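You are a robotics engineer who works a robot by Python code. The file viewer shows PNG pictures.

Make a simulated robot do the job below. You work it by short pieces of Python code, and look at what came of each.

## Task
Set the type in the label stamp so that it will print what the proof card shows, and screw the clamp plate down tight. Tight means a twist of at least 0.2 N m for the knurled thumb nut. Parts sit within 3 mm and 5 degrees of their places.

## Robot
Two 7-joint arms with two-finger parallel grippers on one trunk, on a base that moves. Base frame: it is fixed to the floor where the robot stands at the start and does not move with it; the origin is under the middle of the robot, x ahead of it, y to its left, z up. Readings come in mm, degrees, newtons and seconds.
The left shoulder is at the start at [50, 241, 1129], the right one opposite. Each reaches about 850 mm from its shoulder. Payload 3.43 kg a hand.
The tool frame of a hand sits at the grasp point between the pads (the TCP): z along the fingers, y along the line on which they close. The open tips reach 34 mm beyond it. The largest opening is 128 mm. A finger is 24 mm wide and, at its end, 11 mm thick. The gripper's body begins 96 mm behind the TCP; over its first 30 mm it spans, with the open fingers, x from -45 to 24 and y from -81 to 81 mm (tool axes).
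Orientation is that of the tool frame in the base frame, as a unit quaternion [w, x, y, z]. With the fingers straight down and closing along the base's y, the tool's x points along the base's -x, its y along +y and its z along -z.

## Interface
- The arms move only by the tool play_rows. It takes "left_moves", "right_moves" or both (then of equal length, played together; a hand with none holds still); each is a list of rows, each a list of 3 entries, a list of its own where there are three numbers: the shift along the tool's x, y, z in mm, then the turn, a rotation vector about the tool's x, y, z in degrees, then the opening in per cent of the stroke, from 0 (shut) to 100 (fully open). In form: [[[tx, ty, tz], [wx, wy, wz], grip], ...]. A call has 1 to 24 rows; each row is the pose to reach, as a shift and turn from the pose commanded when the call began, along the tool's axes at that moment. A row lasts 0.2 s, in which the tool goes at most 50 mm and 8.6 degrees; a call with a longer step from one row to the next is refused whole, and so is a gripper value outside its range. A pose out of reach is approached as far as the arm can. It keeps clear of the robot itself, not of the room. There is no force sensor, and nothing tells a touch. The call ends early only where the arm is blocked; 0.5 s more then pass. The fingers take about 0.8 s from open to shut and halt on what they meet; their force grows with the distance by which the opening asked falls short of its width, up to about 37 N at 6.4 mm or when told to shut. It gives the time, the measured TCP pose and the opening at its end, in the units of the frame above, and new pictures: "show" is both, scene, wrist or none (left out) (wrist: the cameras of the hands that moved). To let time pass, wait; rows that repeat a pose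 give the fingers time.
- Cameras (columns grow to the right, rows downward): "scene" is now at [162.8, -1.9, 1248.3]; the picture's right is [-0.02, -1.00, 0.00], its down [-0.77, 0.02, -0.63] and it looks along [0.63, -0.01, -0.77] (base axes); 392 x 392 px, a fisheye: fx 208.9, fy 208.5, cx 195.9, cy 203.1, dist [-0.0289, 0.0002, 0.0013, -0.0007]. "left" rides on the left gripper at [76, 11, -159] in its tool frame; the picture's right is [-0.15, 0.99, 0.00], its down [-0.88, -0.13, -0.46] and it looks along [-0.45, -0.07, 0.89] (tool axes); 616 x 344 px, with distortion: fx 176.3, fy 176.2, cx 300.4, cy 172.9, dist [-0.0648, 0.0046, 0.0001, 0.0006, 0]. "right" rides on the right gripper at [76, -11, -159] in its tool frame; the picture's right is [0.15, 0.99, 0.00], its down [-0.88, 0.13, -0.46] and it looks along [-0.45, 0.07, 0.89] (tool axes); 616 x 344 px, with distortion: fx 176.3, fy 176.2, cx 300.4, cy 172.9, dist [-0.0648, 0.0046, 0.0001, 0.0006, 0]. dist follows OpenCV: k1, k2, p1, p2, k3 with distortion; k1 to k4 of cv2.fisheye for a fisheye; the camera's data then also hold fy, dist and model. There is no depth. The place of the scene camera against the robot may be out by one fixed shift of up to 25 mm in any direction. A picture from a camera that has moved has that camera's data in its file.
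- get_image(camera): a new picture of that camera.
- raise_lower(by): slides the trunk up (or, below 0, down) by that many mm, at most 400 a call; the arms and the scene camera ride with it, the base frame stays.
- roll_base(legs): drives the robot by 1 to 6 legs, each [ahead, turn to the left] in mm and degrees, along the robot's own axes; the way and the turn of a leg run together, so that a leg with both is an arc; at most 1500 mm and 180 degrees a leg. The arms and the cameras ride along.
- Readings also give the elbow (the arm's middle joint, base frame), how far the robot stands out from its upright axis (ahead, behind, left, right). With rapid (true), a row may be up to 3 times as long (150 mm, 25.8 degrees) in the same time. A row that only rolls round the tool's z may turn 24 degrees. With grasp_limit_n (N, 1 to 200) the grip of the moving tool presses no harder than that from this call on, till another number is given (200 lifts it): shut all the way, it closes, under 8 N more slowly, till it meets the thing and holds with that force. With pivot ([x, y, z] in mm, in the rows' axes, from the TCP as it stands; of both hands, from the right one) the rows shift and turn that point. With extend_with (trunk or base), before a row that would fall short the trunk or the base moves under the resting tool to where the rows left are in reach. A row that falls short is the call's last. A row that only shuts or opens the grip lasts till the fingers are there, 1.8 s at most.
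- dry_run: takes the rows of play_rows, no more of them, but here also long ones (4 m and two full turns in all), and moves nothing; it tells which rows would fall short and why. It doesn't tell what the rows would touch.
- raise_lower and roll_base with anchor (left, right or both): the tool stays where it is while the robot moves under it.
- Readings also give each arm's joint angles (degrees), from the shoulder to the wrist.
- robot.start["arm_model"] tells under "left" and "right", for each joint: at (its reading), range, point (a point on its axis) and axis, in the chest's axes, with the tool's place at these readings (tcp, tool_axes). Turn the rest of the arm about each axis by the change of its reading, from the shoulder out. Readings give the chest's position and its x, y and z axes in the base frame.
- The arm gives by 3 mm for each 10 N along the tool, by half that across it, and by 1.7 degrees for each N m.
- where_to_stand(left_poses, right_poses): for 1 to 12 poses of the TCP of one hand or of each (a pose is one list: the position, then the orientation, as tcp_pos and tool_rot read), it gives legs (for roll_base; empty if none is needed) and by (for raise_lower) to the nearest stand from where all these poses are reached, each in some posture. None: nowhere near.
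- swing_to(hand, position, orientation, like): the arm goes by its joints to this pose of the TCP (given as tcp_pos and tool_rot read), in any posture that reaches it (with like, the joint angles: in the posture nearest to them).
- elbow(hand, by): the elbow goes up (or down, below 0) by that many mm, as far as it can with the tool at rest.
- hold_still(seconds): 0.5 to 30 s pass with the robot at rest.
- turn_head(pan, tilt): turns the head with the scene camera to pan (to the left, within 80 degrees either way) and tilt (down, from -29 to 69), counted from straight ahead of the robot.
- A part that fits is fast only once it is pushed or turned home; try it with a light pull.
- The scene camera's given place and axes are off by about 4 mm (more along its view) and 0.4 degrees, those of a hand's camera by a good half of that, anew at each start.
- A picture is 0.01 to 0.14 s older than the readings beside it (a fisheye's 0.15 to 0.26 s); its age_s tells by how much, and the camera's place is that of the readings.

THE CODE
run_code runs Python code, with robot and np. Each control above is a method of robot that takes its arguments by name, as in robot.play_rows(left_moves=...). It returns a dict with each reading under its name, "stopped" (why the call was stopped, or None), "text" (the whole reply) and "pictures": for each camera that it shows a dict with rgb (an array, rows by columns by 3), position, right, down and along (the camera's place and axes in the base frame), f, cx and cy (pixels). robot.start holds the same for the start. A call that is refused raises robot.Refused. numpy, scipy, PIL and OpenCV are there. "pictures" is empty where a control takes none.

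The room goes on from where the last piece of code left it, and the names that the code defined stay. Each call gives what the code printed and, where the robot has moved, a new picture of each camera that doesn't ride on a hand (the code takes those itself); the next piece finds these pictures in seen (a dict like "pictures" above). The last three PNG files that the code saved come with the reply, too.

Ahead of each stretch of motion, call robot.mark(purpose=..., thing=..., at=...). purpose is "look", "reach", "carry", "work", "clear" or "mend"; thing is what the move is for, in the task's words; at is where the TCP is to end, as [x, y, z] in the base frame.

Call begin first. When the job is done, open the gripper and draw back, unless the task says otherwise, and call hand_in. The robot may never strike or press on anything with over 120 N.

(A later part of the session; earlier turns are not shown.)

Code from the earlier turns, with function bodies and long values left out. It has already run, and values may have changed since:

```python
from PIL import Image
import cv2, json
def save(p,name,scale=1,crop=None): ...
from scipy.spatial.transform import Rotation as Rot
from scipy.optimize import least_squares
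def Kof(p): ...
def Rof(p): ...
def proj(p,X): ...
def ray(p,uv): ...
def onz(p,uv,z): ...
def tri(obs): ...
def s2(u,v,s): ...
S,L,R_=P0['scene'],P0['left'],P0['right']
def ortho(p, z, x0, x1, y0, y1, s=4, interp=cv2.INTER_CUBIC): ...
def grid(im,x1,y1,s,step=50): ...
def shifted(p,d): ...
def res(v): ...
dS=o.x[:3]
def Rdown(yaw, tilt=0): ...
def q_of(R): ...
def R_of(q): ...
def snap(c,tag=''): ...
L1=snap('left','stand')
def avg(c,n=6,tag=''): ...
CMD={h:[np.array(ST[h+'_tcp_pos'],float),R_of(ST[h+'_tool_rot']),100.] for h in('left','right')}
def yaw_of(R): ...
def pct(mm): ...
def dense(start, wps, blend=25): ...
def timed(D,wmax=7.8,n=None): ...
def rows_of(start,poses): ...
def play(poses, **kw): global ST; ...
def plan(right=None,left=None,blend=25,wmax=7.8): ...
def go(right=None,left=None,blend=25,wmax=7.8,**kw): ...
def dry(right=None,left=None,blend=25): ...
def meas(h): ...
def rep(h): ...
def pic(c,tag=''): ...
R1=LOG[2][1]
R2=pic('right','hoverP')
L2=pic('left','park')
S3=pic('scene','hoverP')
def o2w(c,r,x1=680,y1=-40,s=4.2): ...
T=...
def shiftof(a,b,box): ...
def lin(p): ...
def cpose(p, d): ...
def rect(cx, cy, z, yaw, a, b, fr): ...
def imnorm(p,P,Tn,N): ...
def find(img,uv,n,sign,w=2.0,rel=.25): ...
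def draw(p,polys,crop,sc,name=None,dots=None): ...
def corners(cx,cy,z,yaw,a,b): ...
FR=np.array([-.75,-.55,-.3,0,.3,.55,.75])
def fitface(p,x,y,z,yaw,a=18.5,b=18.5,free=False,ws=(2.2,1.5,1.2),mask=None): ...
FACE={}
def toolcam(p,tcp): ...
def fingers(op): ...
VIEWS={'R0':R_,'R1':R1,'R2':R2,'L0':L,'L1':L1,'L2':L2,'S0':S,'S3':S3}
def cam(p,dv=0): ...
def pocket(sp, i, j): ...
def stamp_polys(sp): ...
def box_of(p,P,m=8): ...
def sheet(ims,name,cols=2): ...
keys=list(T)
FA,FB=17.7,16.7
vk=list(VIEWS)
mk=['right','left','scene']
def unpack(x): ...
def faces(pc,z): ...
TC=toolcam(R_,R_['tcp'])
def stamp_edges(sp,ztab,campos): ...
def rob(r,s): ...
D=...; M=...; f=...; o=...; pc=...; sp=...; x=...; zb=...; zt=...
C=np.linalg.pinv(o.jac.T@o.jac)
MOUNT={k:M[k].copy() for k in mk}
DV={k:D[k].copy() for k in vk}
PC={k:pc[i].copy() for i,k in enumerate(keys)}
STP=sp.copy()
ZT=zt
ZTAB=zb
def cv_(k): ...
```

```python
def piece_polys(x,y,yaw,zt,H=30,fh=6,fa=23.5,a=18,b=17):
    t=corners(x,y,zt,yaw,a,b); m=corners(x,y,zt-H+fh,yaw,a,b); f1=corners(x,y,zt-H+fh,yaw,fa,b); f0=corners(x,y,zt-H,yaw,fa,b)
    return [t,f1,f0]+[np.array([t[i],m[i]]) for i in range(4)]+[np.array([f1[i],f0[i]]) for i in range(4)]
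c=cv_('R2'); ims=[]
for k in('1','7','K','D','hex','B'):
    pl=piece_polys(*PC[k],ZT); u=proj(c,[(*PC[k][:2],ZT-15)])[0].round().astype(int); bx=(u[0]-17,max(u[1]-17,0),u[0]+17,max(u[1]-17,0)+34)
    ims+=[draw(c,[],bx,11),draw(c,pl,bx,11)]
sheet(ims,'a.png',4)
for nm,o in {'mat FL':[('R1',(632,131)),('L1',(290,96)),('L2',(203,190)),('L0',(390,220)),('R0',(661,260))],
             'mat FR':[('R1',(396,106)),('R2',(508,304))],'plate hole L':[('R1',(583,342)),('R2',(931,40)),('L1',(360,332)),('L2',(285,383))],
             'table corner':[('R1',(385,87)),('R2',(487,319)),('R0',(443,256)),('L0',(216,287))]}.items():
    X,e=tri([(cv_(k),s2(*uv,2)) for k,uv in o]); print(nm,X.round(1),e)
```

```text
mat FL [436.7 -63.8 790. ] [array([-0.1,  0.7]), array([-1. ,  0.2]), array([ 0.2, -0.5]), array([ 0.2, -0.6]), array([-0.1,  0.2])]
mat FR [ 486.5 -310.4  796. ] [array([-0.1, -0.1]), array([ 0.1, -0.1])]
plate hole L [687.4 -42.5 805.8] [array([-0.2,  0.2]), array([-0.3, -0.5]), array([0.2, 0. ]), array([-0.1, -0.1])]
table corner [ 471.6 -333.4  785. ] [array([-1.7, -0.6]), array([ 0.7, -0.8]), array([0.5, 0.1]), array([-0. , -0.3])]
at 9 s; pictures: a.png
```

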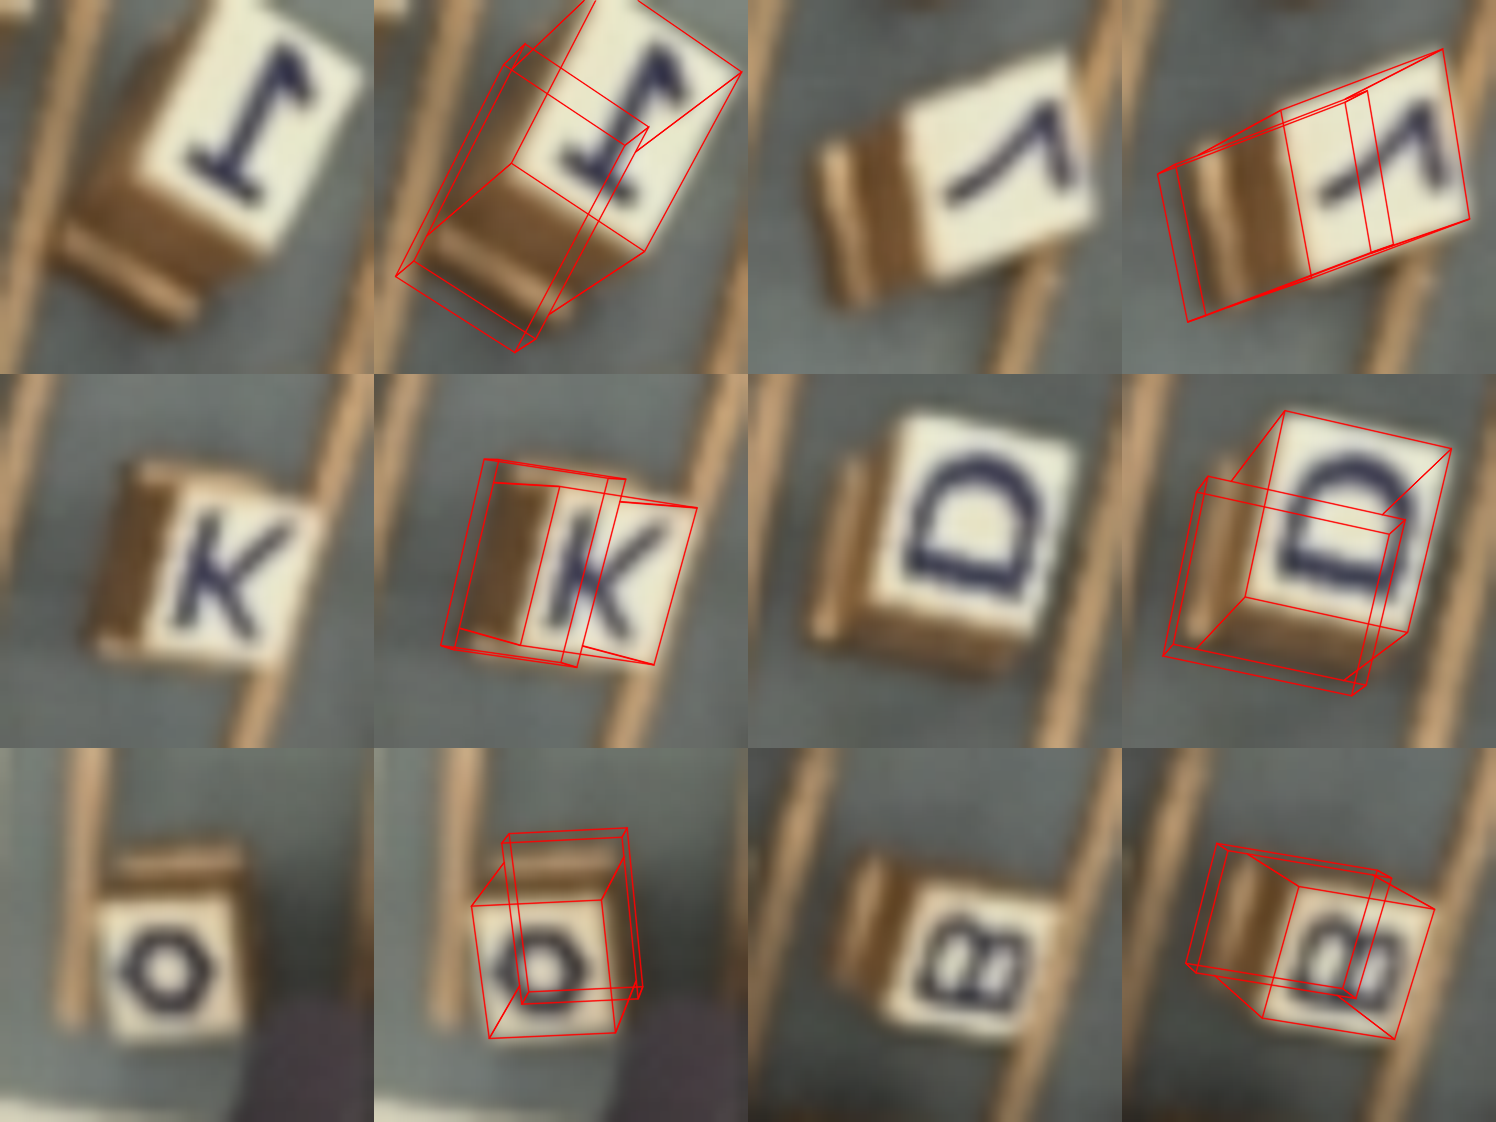

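```python
from scipy.ndimage import gaussian_filter
SS=4
def cover(uv,box):
    # smooth coverage of a convex polygon (image points) on the supersampled box
    x0,y0,x1,y1=box; xs=x0+(np.arange((x1-x0)*SS)+.5)/SS-.5; ys=y0+(np.arange((y1-y0)*SS)+.5)/SS-.5
    out=np.zeros((len(ys),len(xs)),np.float32)
    ia,ib=np.searchsorted(xs,[uv[:,0].min()-.5,uv[:,0].max()+.5]); ja,jb=np.searchsorted(ys,[uv[:,1].min()-.5,uv[:,1].max()+.5])
    if ib<=ia or jb<=ja: return out
    e=np.roll(uv,-1,0)-uv; A=(uv[:,0]*np.roll(uv[:,1],-1)-uv[:,1]*np.roll(uv[:,0],-1)).sum()
    c=np.ones((jb-ja,ib-ia),np.float32); pos=[]
    for a,d in zip(uv,e):
        l=np.hypot(*d)
        if l<1e-6: continue
        s=np.sign(A)*((ys[ja:jb,None]-a[1])*d[0]-(xs[None,ia:ib]-a[0])*d[1])/l
        pos.append(np.clip(s*SS+.5,0,1))
    if len(pos)==4: c=np.clip(pos[0]+pos[2]-1,0,1)*np.clip(pos[1]+pos[3]-1,0,1)
    else:
        for q in pos: c=c*q
    out[ja:jb,ia:ib]=c; return out
def boxfaces(c,x,y,z0,z1,yaw,a,b,name):
    t=corners(x,y,z1,yaw,a,b); m=corners(x,y,z0,yaw,a,b); out=[]; C=np.array([x,y,(z0+z1)/2])
    for i in range(4):
        j=(i+1)%4; F=np.array([t[i],t[j],m[j],m[i]]); n=F.mean(0)-C
        if n@(c['position']-F.mean(0))>0: out.append((name+'s%d'%i,F))
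    return out+[(name+'t',t)]
def render(c,polys,box,sig):
    H,W=(box[3]-box[1])*SS,(box[2]-box[0])*SS; lay={'bg':np.ones((H,W),np.float32)}
    cov=[(n,cover(proj(c,F),box)) for n,F in polys]; rem=np.ones((H,W),np.float32); lay={}
    for n,a in cov[::-1]:
        a=np.minimum(a,rem); lay[n]=lay.get(n,0)+a; rem=rem-a
    lay['bg']=rem
    return {n:cv2.GaussianBlur(a.reshape(H//SS,SS,W//SS,SS).mean((1,3)),(0,0),sig,borderType=cv2.BORDER_REPLICATE) for n,a in lay.items()}
def photo(p,lay,box,wt,grad=('bg',),ret=False):
    I=np.asarray(p['rgb'],float)[box[1]:box[3],box[0]:box[2]]; H,W=I.shape[:2]; Y,X=np.mgrid[-1:1:H*1j,-1:1:W*1j]
    cols=[]
    for n,a in lay.items():
        cols.append(a)
        if n in grad: cols+=[a*X,a*Y]
    A=np.stack([a.ravel() for a in cols],1); w=wt.ravel()[:,None]; B=I.reshape(-1,3)
    co=np.linalg.solve((A*w).T@(A*w)+1e-3*np.eye(A.shape[1]),(A*w).T@(B*w)); Mo=A@co
    return (Mo.reshape(I.shape),I) if ret else ((Mo-B)*w).ravel()
def pmodel(c,x,y,zt,yaw,g):
    H,hl,fa,a,b=g
    return boxfaces(c,x,y,zt-H,zt-hl,yaw,fa,b,'f')+boxfaces(c,x,y,zt-hl,zt,yaw,a,b,'b')
def inside(c,F,box,sig=0):
    return render(c,[('a',F)],box,max(sig,.3))['a']
c=cv_('R2'); items=[]
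for k in('1','7','K','D','hex','B','E1','E2','S','I','F','T'):
    pl=[F for n,F in pmodel(c,*PC[k][:2],ZT,PC[k][2],(25,18,24,18,17))]; bx=box_of(c,pl,4)
    sil=render(c,[('a',F) for F in pl],bx,1.5)['a']; gl=inside(c,corners(*PC[k][:2],ZT,PC[k][2],15.5,14.5),bx)
    items.append((k,bx,((sil>.08)&(gl<.2)).astype(float)))
def f(v):
    out=[]
    for i,(k,bx,wt) in enumerate(items):
        u=v[6+3*i:9+3*i]; out.append(photo(c,render(c,pmodel(c,u[0],u[1],ZT,u[2],v[:5]),bx,v[5]),bx,wt))
    return np.concatenate(out)
v0=np.r_[25,18,24,18,17,.9,np.concatenate([PC[k] for k,_,_ in items])]
import time; t0=time.time()
o=least_squares(lambda d:f(v0+d),np.zeros(len(v0)),loss='soft_l1',f_scale=6,diff_step=None,x_scale=1,max_nfev=12,jac=lambda d:np.stack([(f(v0+d+e*.05)-f(v0+d-e*.05))/.1 for e in np.eye(len(v0))],1))
v=v0+o.x; print(v[:6].round(2),o.x[6:].reshape(-1,3).round(2),time.time()-t0)
ims=[]
for i,(k,bx,wt) in enumerate(items[:6]):
    u=v[6+3*i:9+3*i]; Mo,I=photo(c,render(c,pmodel(c,u[0],u[1],ZT,u[2],v[:5]),bx,v[5]),bx,wt,ret=True)
    ims+=[cv2.resize(np.clip(a,0,255).astype(np.uint8),None,fx=9,fy=9,interpolation=cv2.INTER_CUBIC) for a in(I,Mo)]
sheet(ims,'a.png',4)
```

```text
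[24.31 18.15 22.18 18.31 17.32  0.84] [[-0.06 -0.48  1.7 ]
 [-0.2  -0.2  -0.36]
 [ 0.   -0.02 -0.66]
 [-0.09 -0.12  0.17]
 [ 0.    0.15 -0.45]
 [-0.13  0.36 -0.03]
 [-0.03  0.07  0.41]
 [-0.11  0.04  0.52]
 [ 0.34 -0.06  0.81]
 [ 0.03 -0.16 -0.1 ]
 [-0.49  0.08  0.77]
 [ 0.16 -0.14  0.4 ]] 66.40252470970154
at 9 s; pictures: a.png
```

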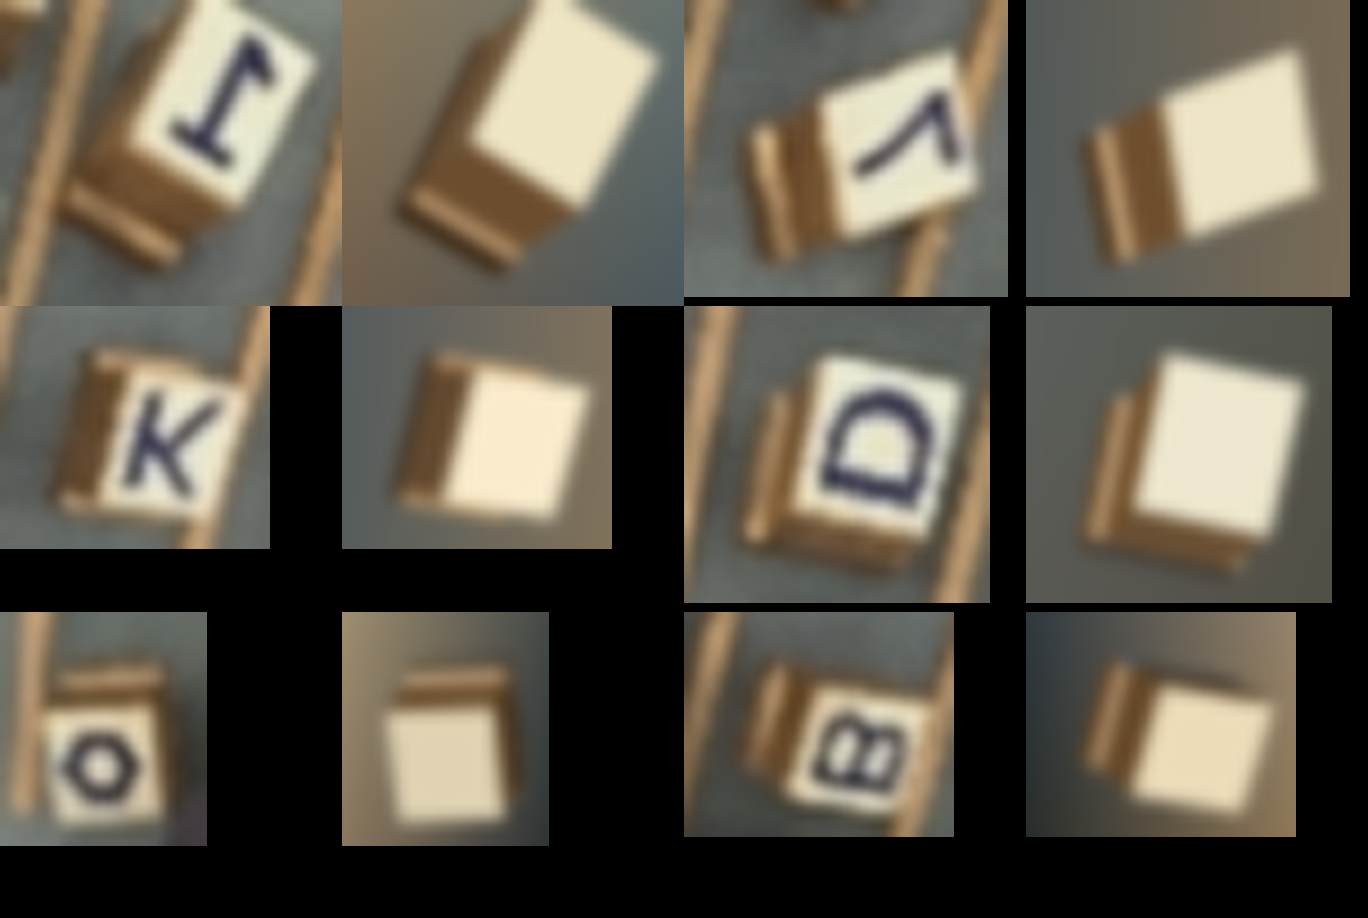

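```python
PC['K'][2]-=180; PC['hex'][2]-=180
ORDER=['P','I','E1','C2','E2','D','B','L','O','C1','K','S','G2','1','-','G1','7','hex']
OFF=2.5
def ptdist(A,B):
    def d(P,Q):
        m=1e9
        for i in range(4):
            a,b=Q[i],Q[(i+1)%4]; t=np.clip((P-a)@(b-a)/((b-a)@(b-a)),0,1); m=min(m,np.linalg.norm(P-(a+t[:,None]*(b-a)),axis=1).min())
        return m
    hit=cv2.intersectConvexConvex(A[:,:2].astype(np.float32),B[:,:2].astype(np.float32))[0]>0
    return -1 if hit else min(d(A[:,:2],B[:,:2]),d(B[:,:2],A[:,:2]))
def uv_(yaw): c,s=np.cos(np.radians(yaw)),np.sin(np.radians(yaw)); return np.array([c,s,0]),np.array([-s,c,0])
left_=set(keys)
for k in ORDER:
    left_.discard(k); u,v=uv_(PC[k][2]); C=np.r_[PC[k][:2],0]+v*OFF
    fs=[corners(*(C+s*u*(14+6.5))[:2],0,PC[k][2],13,24) for s in(1,-1)]
    print(k,min((round(ptdist(F,corners(*PC[m][:2],0,PC[m][2],18.3,17.3)),1),m) for F in fs for m in left_),end='; ')
ZG=842.
def grasp_pose(k):
    u,v=uv_(PC[k][2]); return np.r_[PC[k][:2],ZG]+v*OFF, Rdown(PC[k][2]-90)
p,Rg=grasp_pose('P'); print(p)
robot.mark(purpose='reach',thing='type P',at=p.round(1).tolist())
go([(p+[0,0,25],Rg,pct(28),25),(p,Rg,pct(28),12)]); rep('right')
G0=pic('right','atP'); G0['cmd']=list(CMD['right'])
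save(G0,'a.png',9,(240,110,380,210))
c=cam(G0); draw(c,[corners(*PC[k][:2],ZT,PC[k][2],18.3,17.3) for k in keys if proj(c,[(*PC[k][:2],ZT)])[0,1]>0],(200,0,420,210),5,'b.png')
```

```text
P (np.float64(4.7), 'G1'); I (np.float64(4.8), 'D'); E1 (np.float64(4.2), '-'); C2 (-1, '1'); E2 (np.float64(4.9), 'L'); D (np.float64(2.6), '1'); B (np.float64(4.5), 'F'); L (np.float64(5.0), 'U'); O (np.float64(5.0), 'F'); C1 (np.float64(4.6), 'G1'); K (np.float64(21.9), '7'); S (np.float64(15.2), 'G2'); G2 (np.float64(5.2), 'R'); 1 (-1, '7'); - (np.float64(1.5), 'T'); G1 (np.float64(14.2), 'F'); 7 (np.float64(74.7), 'F'); hex (np.float64(38.4), 'U'); [ 551.77507301 -262.46526792  842.        ]
right t 10.1 pos [ 551.6 -263.   841.7] err [-0.2 -0.5 -0.3] yaw -78.6 roterr [-0.02  0.16  0.29] open 27.9 q [86.8, 73.9, -96.2, 117.4, -94.9, 82.3, -47.9] chest [117.8, 9.7, 1128.1]
at 10 s; pictures: scene, a.png, b.png
```

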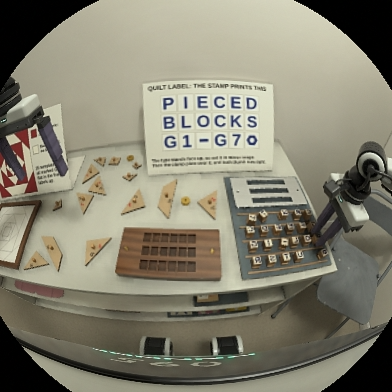

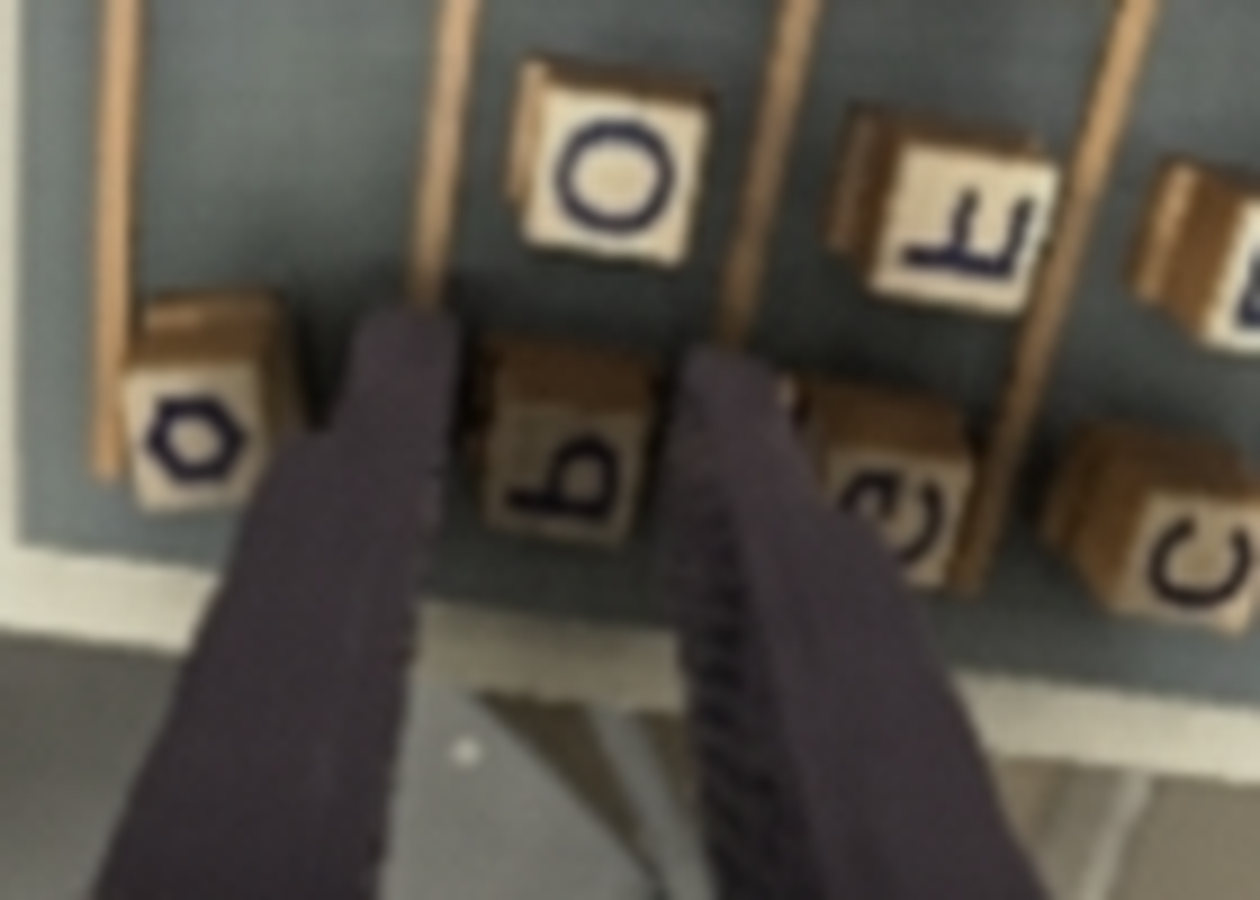

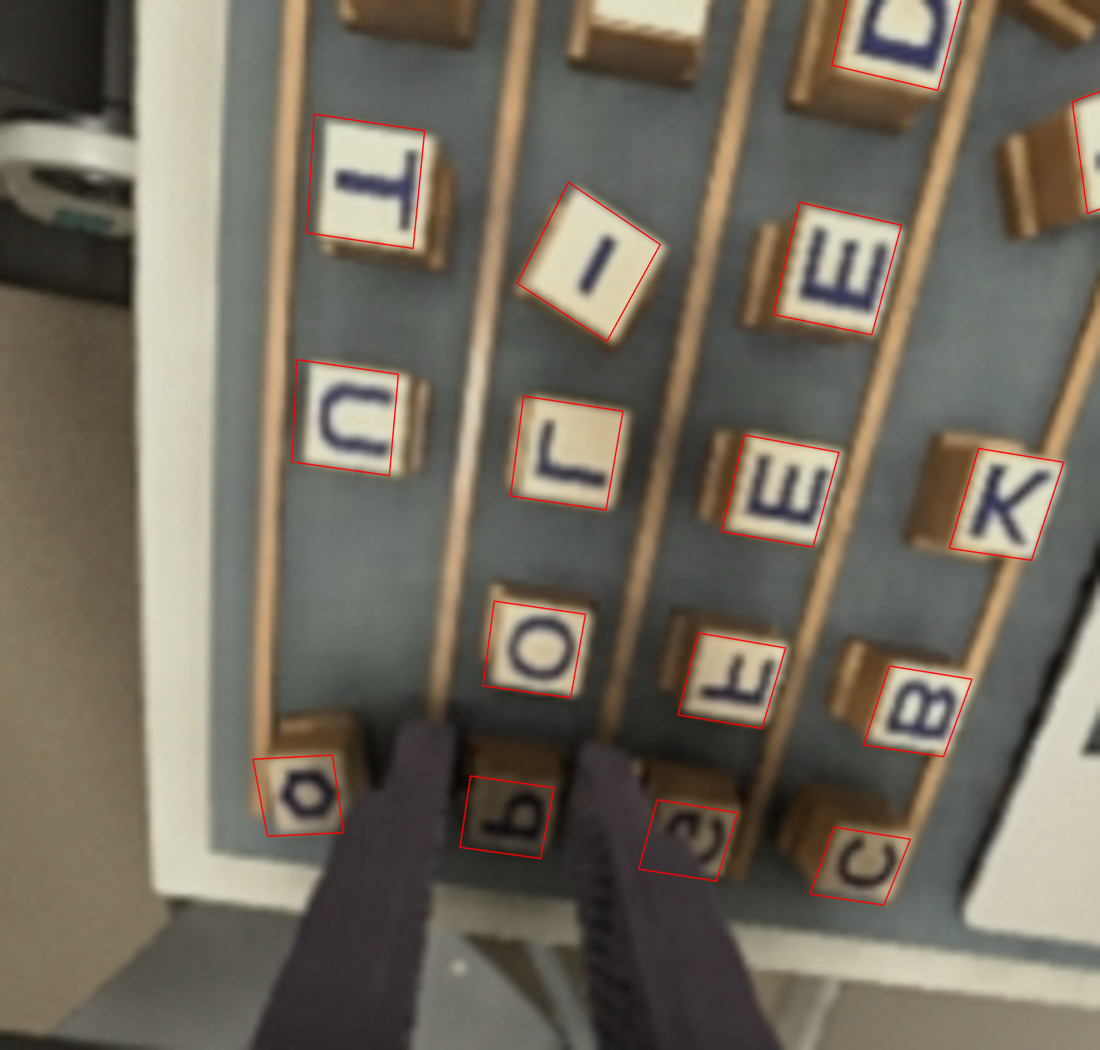

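```python
def grip(h,mm,n=1,**kw):
    c=CMD[h]; return play({h:[(c[0],c[1],pct(mm))]*n},**kw)
grip('right',13); rep('right')
G1p=pic('right','holdP'); G1p['cmd']=list(CMD['right'])
save(G1p,'a.png',12,(260,115,350,195))
```

```text
right t 11.1 pos [ 551.7 -263.   841.6] err [-0.1 -0.5 -0.4] yaw -78.6 roterr [-0.02  0.16  0.29] open 17.9 q [86.8, 73.9, -96.2, 117.4, -94.9, 82.3, -47.8] chest [117.8, 9.7, 1128.1]
at 11 s; pictures: scene, a.png
```

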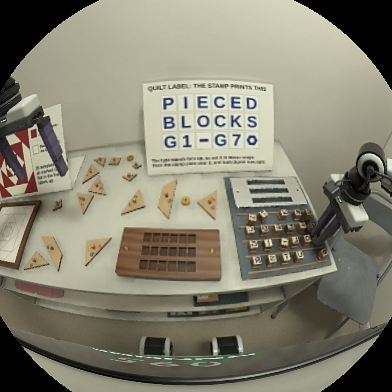

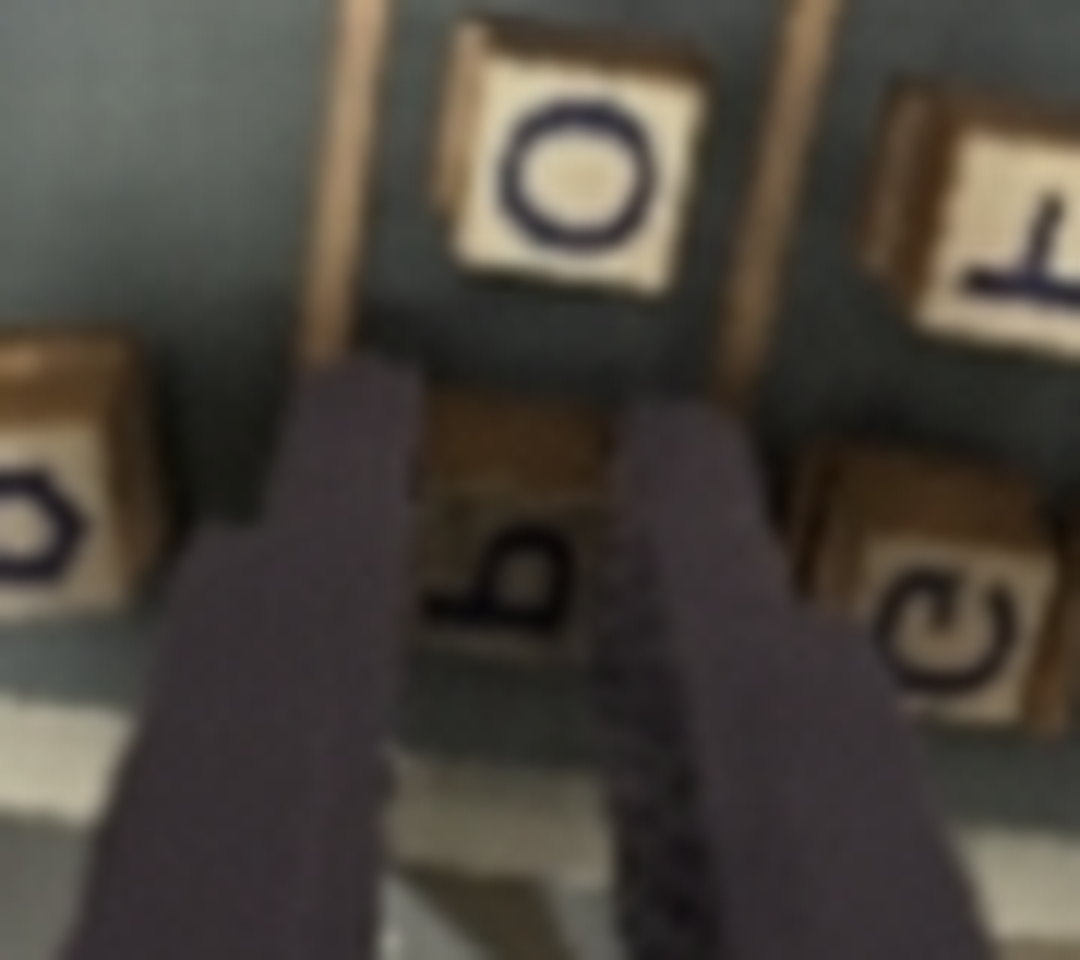

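```python
TCAM={'right':cpose(TC,MOUNT['right'])}
print(TCAM['right']['position'].round(2))
def camat(p,pos,R,h='right'):
    t=TCAM[h]; q=dict(p); q['position']=np.asarray(pos,float)+R.apply(t['position']); q['right'],q['down'],q['along']=Rof(t)@R.as_matrix().T; return q
def moved(pos,R,d): return np.asarray(pos,float)+d[:3],Rot.from_rotvec(np.radians(d[3:6]))*R
def raw(p,ch): return np.asarray(p['rgb'],float)[...,ch]/255
FA,FB=18.3,17.3
def loc_tray(p,names,verbose=True):
    pos,R=p['cmd'][:2]; d=np.zeros(6); img=raw(p,2); pc=np.array([PC[k] for k in names]); P,Tn,N=faces(pc,ZT)
    for w in(2.8,1.6,1.2):
        c=camat(p,*moved(pos,R,d)); uv,n=imnorm(c,P,Tn,N); q,ok,g=find(img,uv,n,-1,w,.15); ok=ok.reshape(len(names),-1); ok&=(ok.mean(1)>.85)[:,None]; ok=ok.ravel()
        def f(d): return np.r_[rob(((proj(camat(p,*moved(pos,R,d[:6])),P)-q)*n).sum(1)[ok]+d[6],.4)/.25*.4,d[:6]/[3,3,3,.25,.25,.3],d[6]]
        o=least_squares(f,np.r_[d,0]); d=o.x[:6]
    e=(((proj(camat(p,*moved(pos,R,d)),P)-q)*n).sum(1)+o.x[6])
    if verbose: print('tray loc',d.round(2),'n',ok.sum(),'rms',e[ok].std().round(2),'bias',o.x[6].round(2))
    return d
TRAY=[k for k in keys]
R2['cmd']=[np.array([552,-262,910.]),Rdown(-78)]
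for p in(R2,G0,G1p):
    d=loc_tray(p,[k for k in TRAY if k!='P']); pos,R=moved(*p['cmd'][:2],d)
    print('P in tool',R.inv().apply(np.r_[PC['P'][:2],ZT]-pos).round(2))
def bright(p,g=.55,hi=.6):
    q=dict(p); q['rgb']=np.clip((np.asarray(p['rgb'],float)/255/hi)**g*255,0,255); return q
def mean_pic(c,n=6,tag=''):
    p=pic(c,tag); a=[np.asarray(p['rgb'],float)]+[np.asarray(robot.get_image(camera=c)['pictures'][c]['rgb'],float) for i in range(n-1)]
    p['rgb']=np.mean(a,0)
    if c!='scene': p['cmd']=list(CMD[c])
    return p
G1m=mean_pic('right'); c=camat(bright(G1m,1,.4),pos,R)
sheet([draw(c,[],(280,135,330,185),14),draw(c,piece_polys(*PC['P'],ZT,24.3,6.15,22.2,18.3,17.3),(280,135,330,185),14)],'a.png')
```

```text
[  73.7   -12.94 -155.17]
tray loc [-0.67  1.42  2.18  0.12  0.16 -0.19] n 416 rms 0.17 bias 0.05
P in tool [-4.67  0.24 92.53]
tray loc [-1.19  1.21  2.9  -0.02  0.37  0.11] n 360 rms 0.22 bias -0.08
P in tool [-3.95  1.09 25.26]
tray loc [-1.04  1.27  2.68 -0.01  0.35  0.12] n 364 rms 0.24 bias -0.08
P in tool [-3.97  0.92 25.04]
at 11 s; pictures: a.png
```

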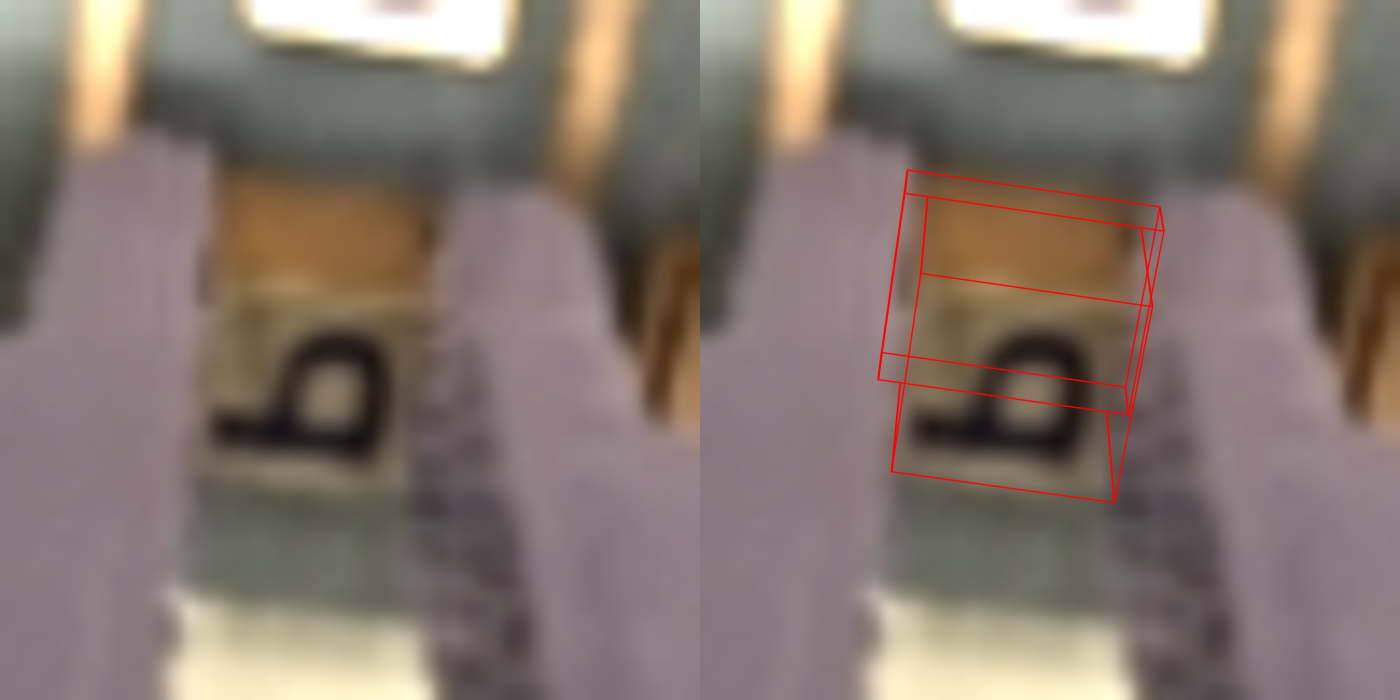

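```python
def timed(D,wmax=7.8,n=None,acc=24.):
    ds=np.array([np.linalg.norm(b[0]-a[0]) for a,b in zip(D[:-1],D[1:])]); Rr=Rot.concatenate([d[1] for d in D])
    dth=np.degrees((Rr[:-1].inv()*Rr[1:]).magnitude()); V=np.array([d[3] for d in D[1:]])
    dl=np.maximum(np.maximum(ds,dth*44/wmax),1e-5); vl=dl/np.maximum(np.maximum(ds/V,dth/wmax),1e-9); vl=np.minimum(vl,48)
    v=np.r_[0,np.minimum(vl[:-1],vl[1:]),0]
    for i in range(len(dl)): v[i+1]=min(v[i+1],np.sqrt(v[i]**2+2*acc*dl[i]))
    for i in range(len(dl)-1,-1,-1): v[i]=min(v[i],np.sqrt(v[i+1]**2+2*acc*dl[i]))
    t=np.r_[0,np.cumsum(2*dl/np.maximum(v[:-1]+v[1:],1e-6))]
    N=max(1,int(np.ceil(t[-1]-.05))) if n is None else n
    out=[]
    for x in np.arange(1,N)/N*t[-1]:
        i=min(np.searchsorted(t,x),len(D)-1); f=(x-t[i-1])/(t[i]-t[i-1])
        out.append((D[i-1][0]+(D[i][0]-D[i-1][0])*f,D[i][1],D[i][2]))
    return out+[D[-1][:3]]
HOLD=np.array([-3.97,0,25.1]); PH=24.3
DST=np.array([-1.1,1.3,2.7])
def place_cmd(i,j,gap,hold):
    u,v=uv_(STP[3]); return pocket(STP,i,j)-v*hold[0]-u*hold[1]+[0,0,gap+PH+hold[2]]-DST
RS=Rdown(STP[3]-90)
tgt=place_cmd(0,0,8,HOLD); print(tgt); c0=CMD['right']
w=[(np.r_[c0[0][:2],900],c0[1],c0[2],30),(np.r_[tgt[:2],900],RS,c0[2]),(tgt,RS,c0[2],14)]
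print(dry(w))
robot.mark(purpose='carry',thing='type P',at=place_cmd(0,0,-6,HOLD).round(1).tolist())
go(w); rep('right')
H0=mean_pic('right',4,'hover00')
c=camat(H0,H0['cmd'][0]+DST,H0['cmd'][1])
draw(c,[],(160,0,400,200),6,'a.png'); draw(c,stamp_polys(STP),(160,0,400,200),6,'b.png')
```

```text
[515.57904595  65.19467937 868.24314713]
(13, 'every row is in reach')
right t 14.2 pos [516.4  64.5 866.4] err [ 0.8 -0.7 -1.8] yaw -82.3 roterr [0.15 0.17 0.01] open 17.8 q [89.3, 16.0, -94.0, 100.3, -91.2, 85.9, -3.7] chest [118.1, 9.6, 1129.7]
at 14 s; pictures: scene, a.png, b.png
```

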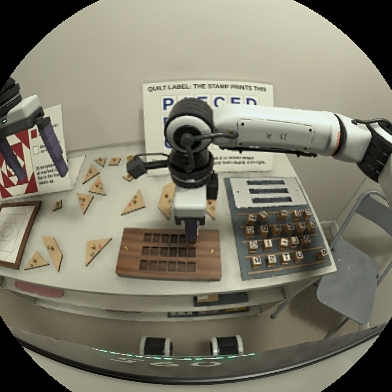

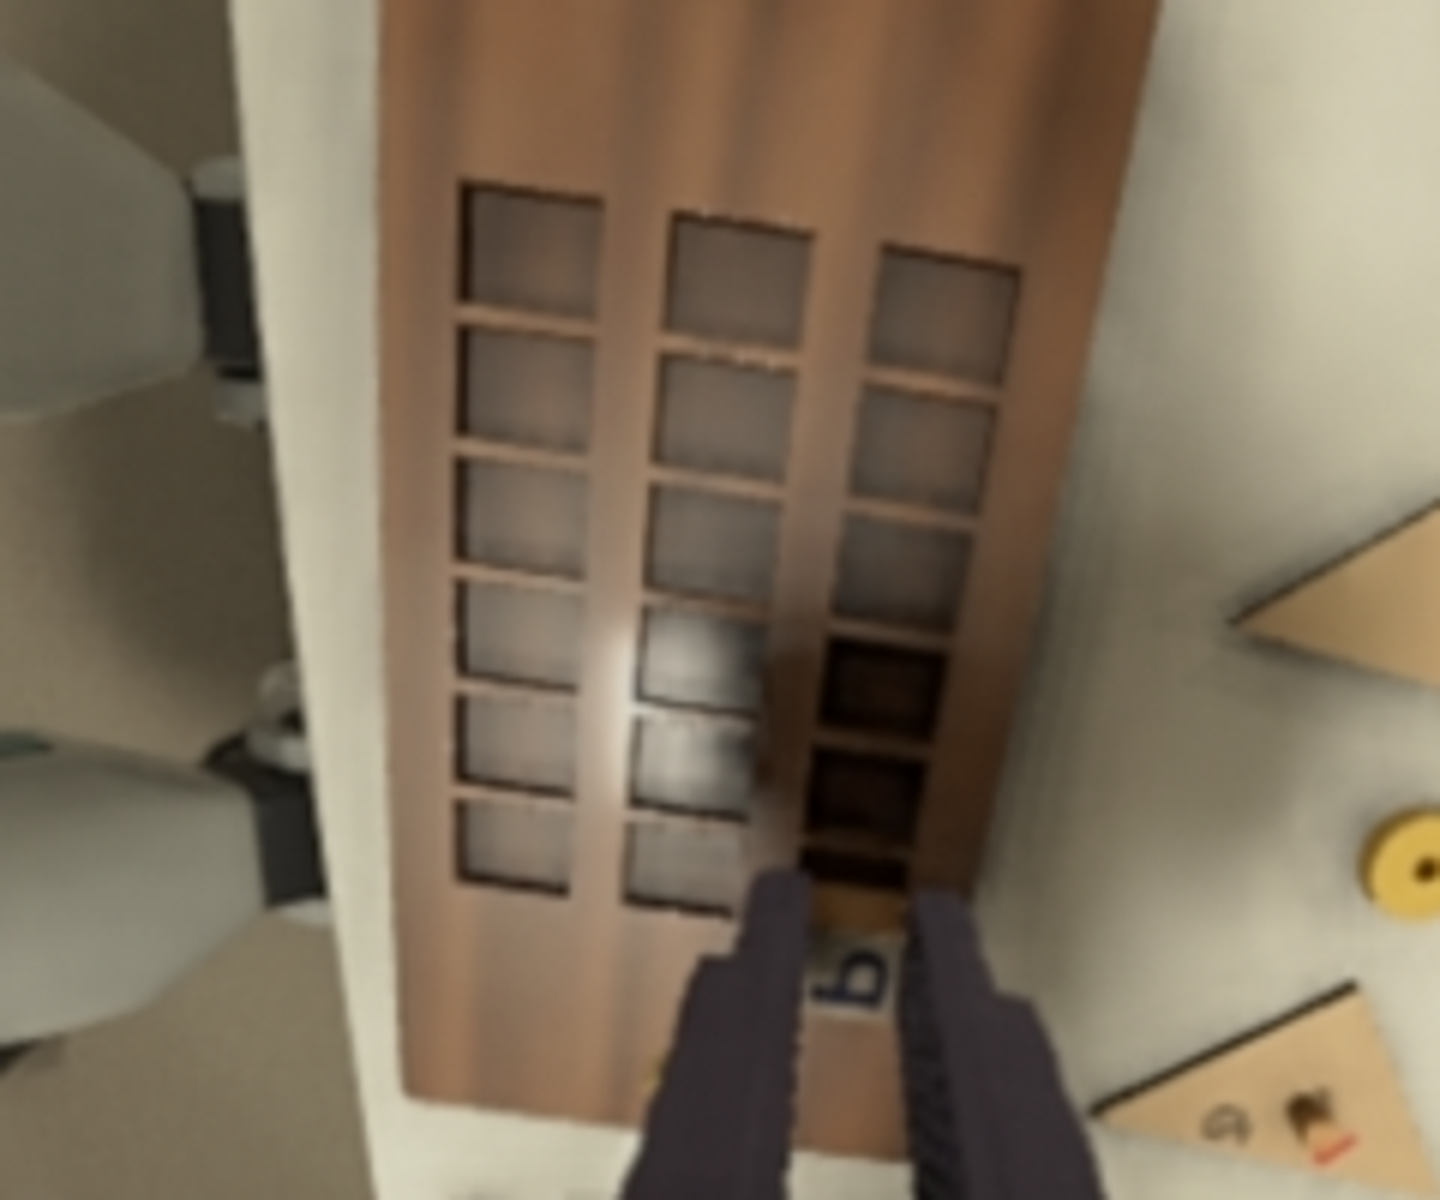

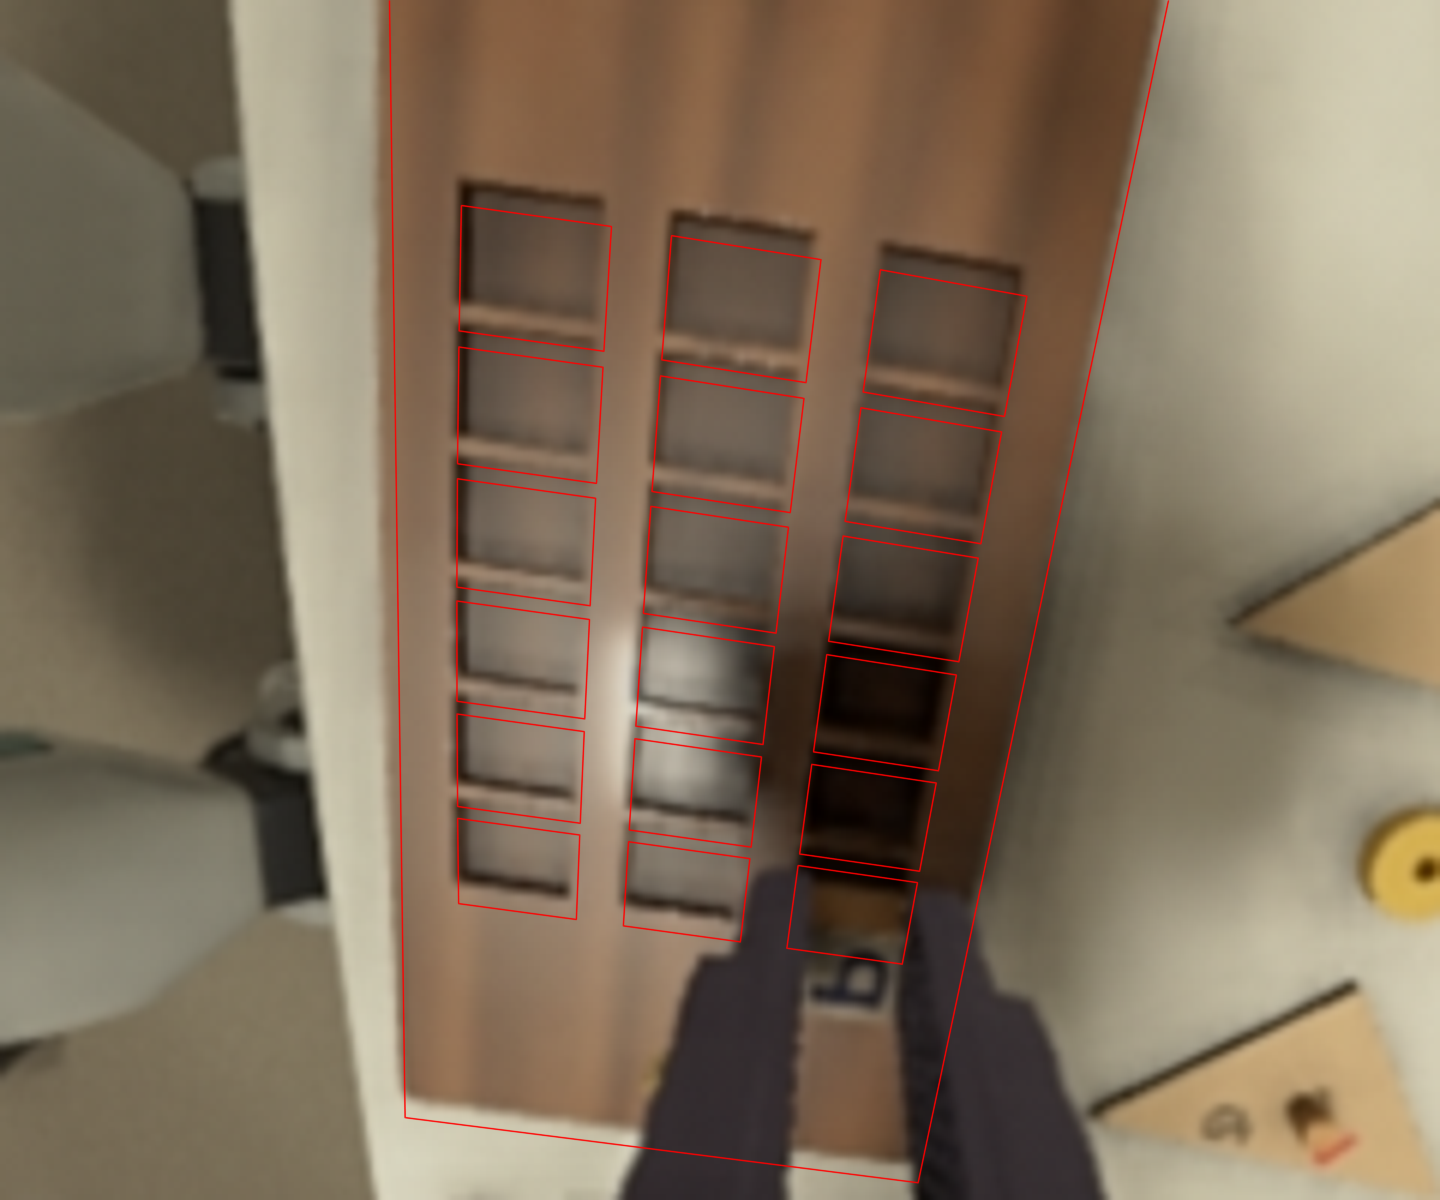

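```python
def finger_hull(op):
    out=[]
    for s in(1,-1):
        y=s*op/2
        out.append(np.array([(x,yy,z) for x in(12.5,-12.5) for yy,z in((y,35),(y+s*11.5,35),(y,8),(y+s*14,8))],float))
        out.append(np.array([(x,yy,z) for x in(12.5,-12.5) for yy,z in((y,10),(y+s*19,10),(y,-96),(y+s*24,-96))],float))
    out.append(np.array([(x,y,z) for x in(26,-46) for y in(-100,100) for z in(-94,-110)],float))
    return out
def hullmask(c,hulls,shape=(344,616),grow=2):
    m=np.zeros(shape,np.uint8)
    for Hh in hulls: cv2.fillConvexPoly(m,np.round(cv2.convexHull(proj(c,Hh).astype(np.float32))*8).astype(np.int32),1,8,3)
    return cv2.dilate(m,cv2.getStructuringElement(cv2.MORPH_ELLIPSE,(2*grow+1,2*grow+1)))>0
def held_hull(hold): return np.array([(hold[0]+x,hold[1]+y,hold[2]+z) for x in(-9,9) for y in(-11.5,11.5) for z in(0,PH)])
def cell_layers(c,sp,depth,i,j,box,sig):
    H,W=(box[3]-box[1])*SS,(box[2]-box[0])*SS; lay={n:np.zeros((H,W),np.float32) for n in('floor','wu','wv','nb')}
    for jj in(j-1,j,j+1):
        if not 0<=jj<6: continue
        C=pocket(sp,i,jj); t=corners(*C,sp[3],sp[6],sp[7]); m=t-[0,0,depth]; ut,um=proj(c,t),proj(c,m)
        rim=cover(ut,box); fl=np.minimum(rim,cover(um,box)); wl=rim-fl; wu=np.zeros_like(wl)
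        for a,b in((0,1),(2,3)):
            if (C-(t[a]+t[b])/2)[:2]@(c['position']-(t[a]+t[b])/2)[:2]>0: wu+=cover(np.array([ut[a],ut[b],um[b],um[a]]),box)
        wu=np.minimum(wu,wl); lay['floor']+=fl; lay['wu']+=wu; lay['wv']+=wl-wu
    del lay['nb']; lay['top']=1-sum(lay.values())
    return {n:cv2.GaussianBlur(a.reshape(H//SS,SS,W//SS,SS).mean((1,3)),(0,0),sig,borderType=cv2.BORDER_REPLICATE) for n,a in lay.items()}
def cells(c,sp,occ,skip=()):
    out=[]
    for i in range(3):
        for j in range(6):
            if (i,j) in skip: continue
            F=corners(*pocket(sp,i,j),sp[3],sp[6]+7,sp[7]+5); uv=proj(c,F)
            if uv[:,1].min()<1: continue
            bx=box_of(c,[F],3); m=(inside(c,F,bx)>.5); wt=m&~occ[bx[1]:bx[3],bx[0]:bx[2]]
            if wt.sum()>.6*m.sum(): out.append((i,j,bx,wt.astype(float)))
    return out
def cellres(p,c,sp,depth,sig,cl,ret=False):
    out=[]
    for i,j,bx,wt in cl:
        lay=cell_layers(c,sp,depth,i,j,bx,sig)
        # walls are darker copies of the top: keep thin walls from taking a free colour
        if ret: out.append(photo(p,lay,bx,wt,('top','floor'),True))
        else: out.append(photo(p,lay,bx,wt,('top','floor')))
    return out if ret else np.concatenate(out)
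def gn(f,x0,steps,prior=None,its=5,fs=5.,sn=12.,verbose=False):
    x=np.array(x0,float); steps=np.asarray(steps,float)
    for it in range(its):
        r0=f(x); J=np.stack([(f(x+e)-r0)/s for e,s in zip(np.diag(steps),steps)],1); w=1/(1+(r0/fs)**2)/sn**2
        A=J.T@(J*w[:,None]); b=J.T@(r0*w)
        if prior is not None: A=A+np.diag(1/prior[1]**2); b=b+(x-prior[0])/prior[1]**2
        dx=-np.linalg.solve(A,b); x=x+dx
        if verbose: print(it,np.abs(r0).mean().round(3),x.round(2))
        if np.abs(dx/steps).max()<.4: break
    return x,np.sqrt(np.diag(np.linalg.inv(A))),float(np.abs(r0[r0!=0]).mean())
occ=hullmask(TCAM['right'],finger_hull(18)+[held_hull(HOLD)])
pos,R=H0['cmd'][:2]; d0=np.r_[DST+[1.2,-4,0],0,0,0]
def spx(g): s=STP.copy(); s[4]=g[0]; s[6]=g[1]; s[7]=g[2]; return s
g0=np.r_[21.28,24.3,18.5,5,.85]
t0=time.time()
for rep_ in range(2):
    cl=cells(camat(H0,*moved(pos,R,d0)),spx(g0),occ)
    f=lambda x:cellres(H0,camat(H0,*moved(pos,R,x[:6])),spx(x[6:]),x[9],x[10],cl)
    x,sd,e=gn(f,np.r_[d0,g0],[.05,.05,.1,.02,.02,.03,.02,.05,.05,.1,.02],(np.r_[DST,0,0,0,g0],np.r_[5,5,5,.4,.4,.5,1,1,1,2,.3]),its=6,verbose=True); d0=x[:6]; g0=x[6:]
print(sd.round(2),e,time.time()-t0)
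c=camat(H0,*moved(pos,R,d0)); Im=np.asarray(H0['rgb']).copy()
for (i,j,bx,wt),(Mo,I) in zip(cl,cellres(H0,c,spx(g0),g0[3],g0[4],cl,True)): Im[bx[1]:bx[3],bx[0]:bx[2]][wt>0]=Mo[wt>0]
sheet([draw(c,stamp_polys(spx(g0)),(220,20,350,190),6),draw(dict(c,rgb=np.clip(Im,0,255)),[],(220,20,350,190),6)],'a.png')
```

```text
0 3.358 [ 0.16 -2.46  3.39 -0.17 -0.08  0.03 21.26 24.28 18.38  5.1   0.81]
1 3.151 [ 0.25 -2.39  3.51 -0.26 -0.08  0.05 21.22 24.23 18.28  5.47  0.78]
2 2.985 [ 0.33 -2.47  3.36 -0.22 -0.06  0.04 21.19 24.2  18.22  5.88  0.76]
3 2.908 [ 4.300e-01 -2.550e+00  3.200e+00 -1.800e-01  1.000e-02  4.000e-02
  2.117e+01  2.418e+01  1.818e+01  6.070e+00  7.500e-01]
4 2.88 [ 0.53 -2.63  2.99 -0.14  0.09  0.03 21.16 24.17 18.16  6.24  0.73]
5 2.869 [ 0.61 -2.69  2.81 -0.1   0.16  0.03 21.15 24.17 18.15  6.36  0.72]
0 2.838 [ 0.71 -2.71  2.64 -0.09  0.24  0.03 21.14 24.16 18.12  6.47  0.71]
1 2.836 [ 0.77 -2.73  2.53 -0.08  0.3   0.03 21.14 24.17 18.12  6.55  0.71]
2 2.835 [ 0.84 -2.74  2.41 -0.07  0.35  0.03 21.14 24.17 18.11  6.62  0.7 ]
3 2.836 [ 0.9  -2.76  2.31 -0.06  0.41  0.03 21.14 24.19 18.11  6.68  0.7 ]
4 2.837 [ 0.95 -2.77  2.23 -0.05  0.46  0.03 21.13 24.2  18.12  6.74  0.7 ]
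5 2.839 [ 1.   -2.77  2.16 -0.04  0.49  0.03 21.13 24.21 18.12  6.79  0.69]
[0.06 0.08 0.18 0.06 0.06 0.02 0.01 0.05 0.03 0.16 0.01] 5.319385445712625 20.88525390625
at 14 s; pictures: a.png
```

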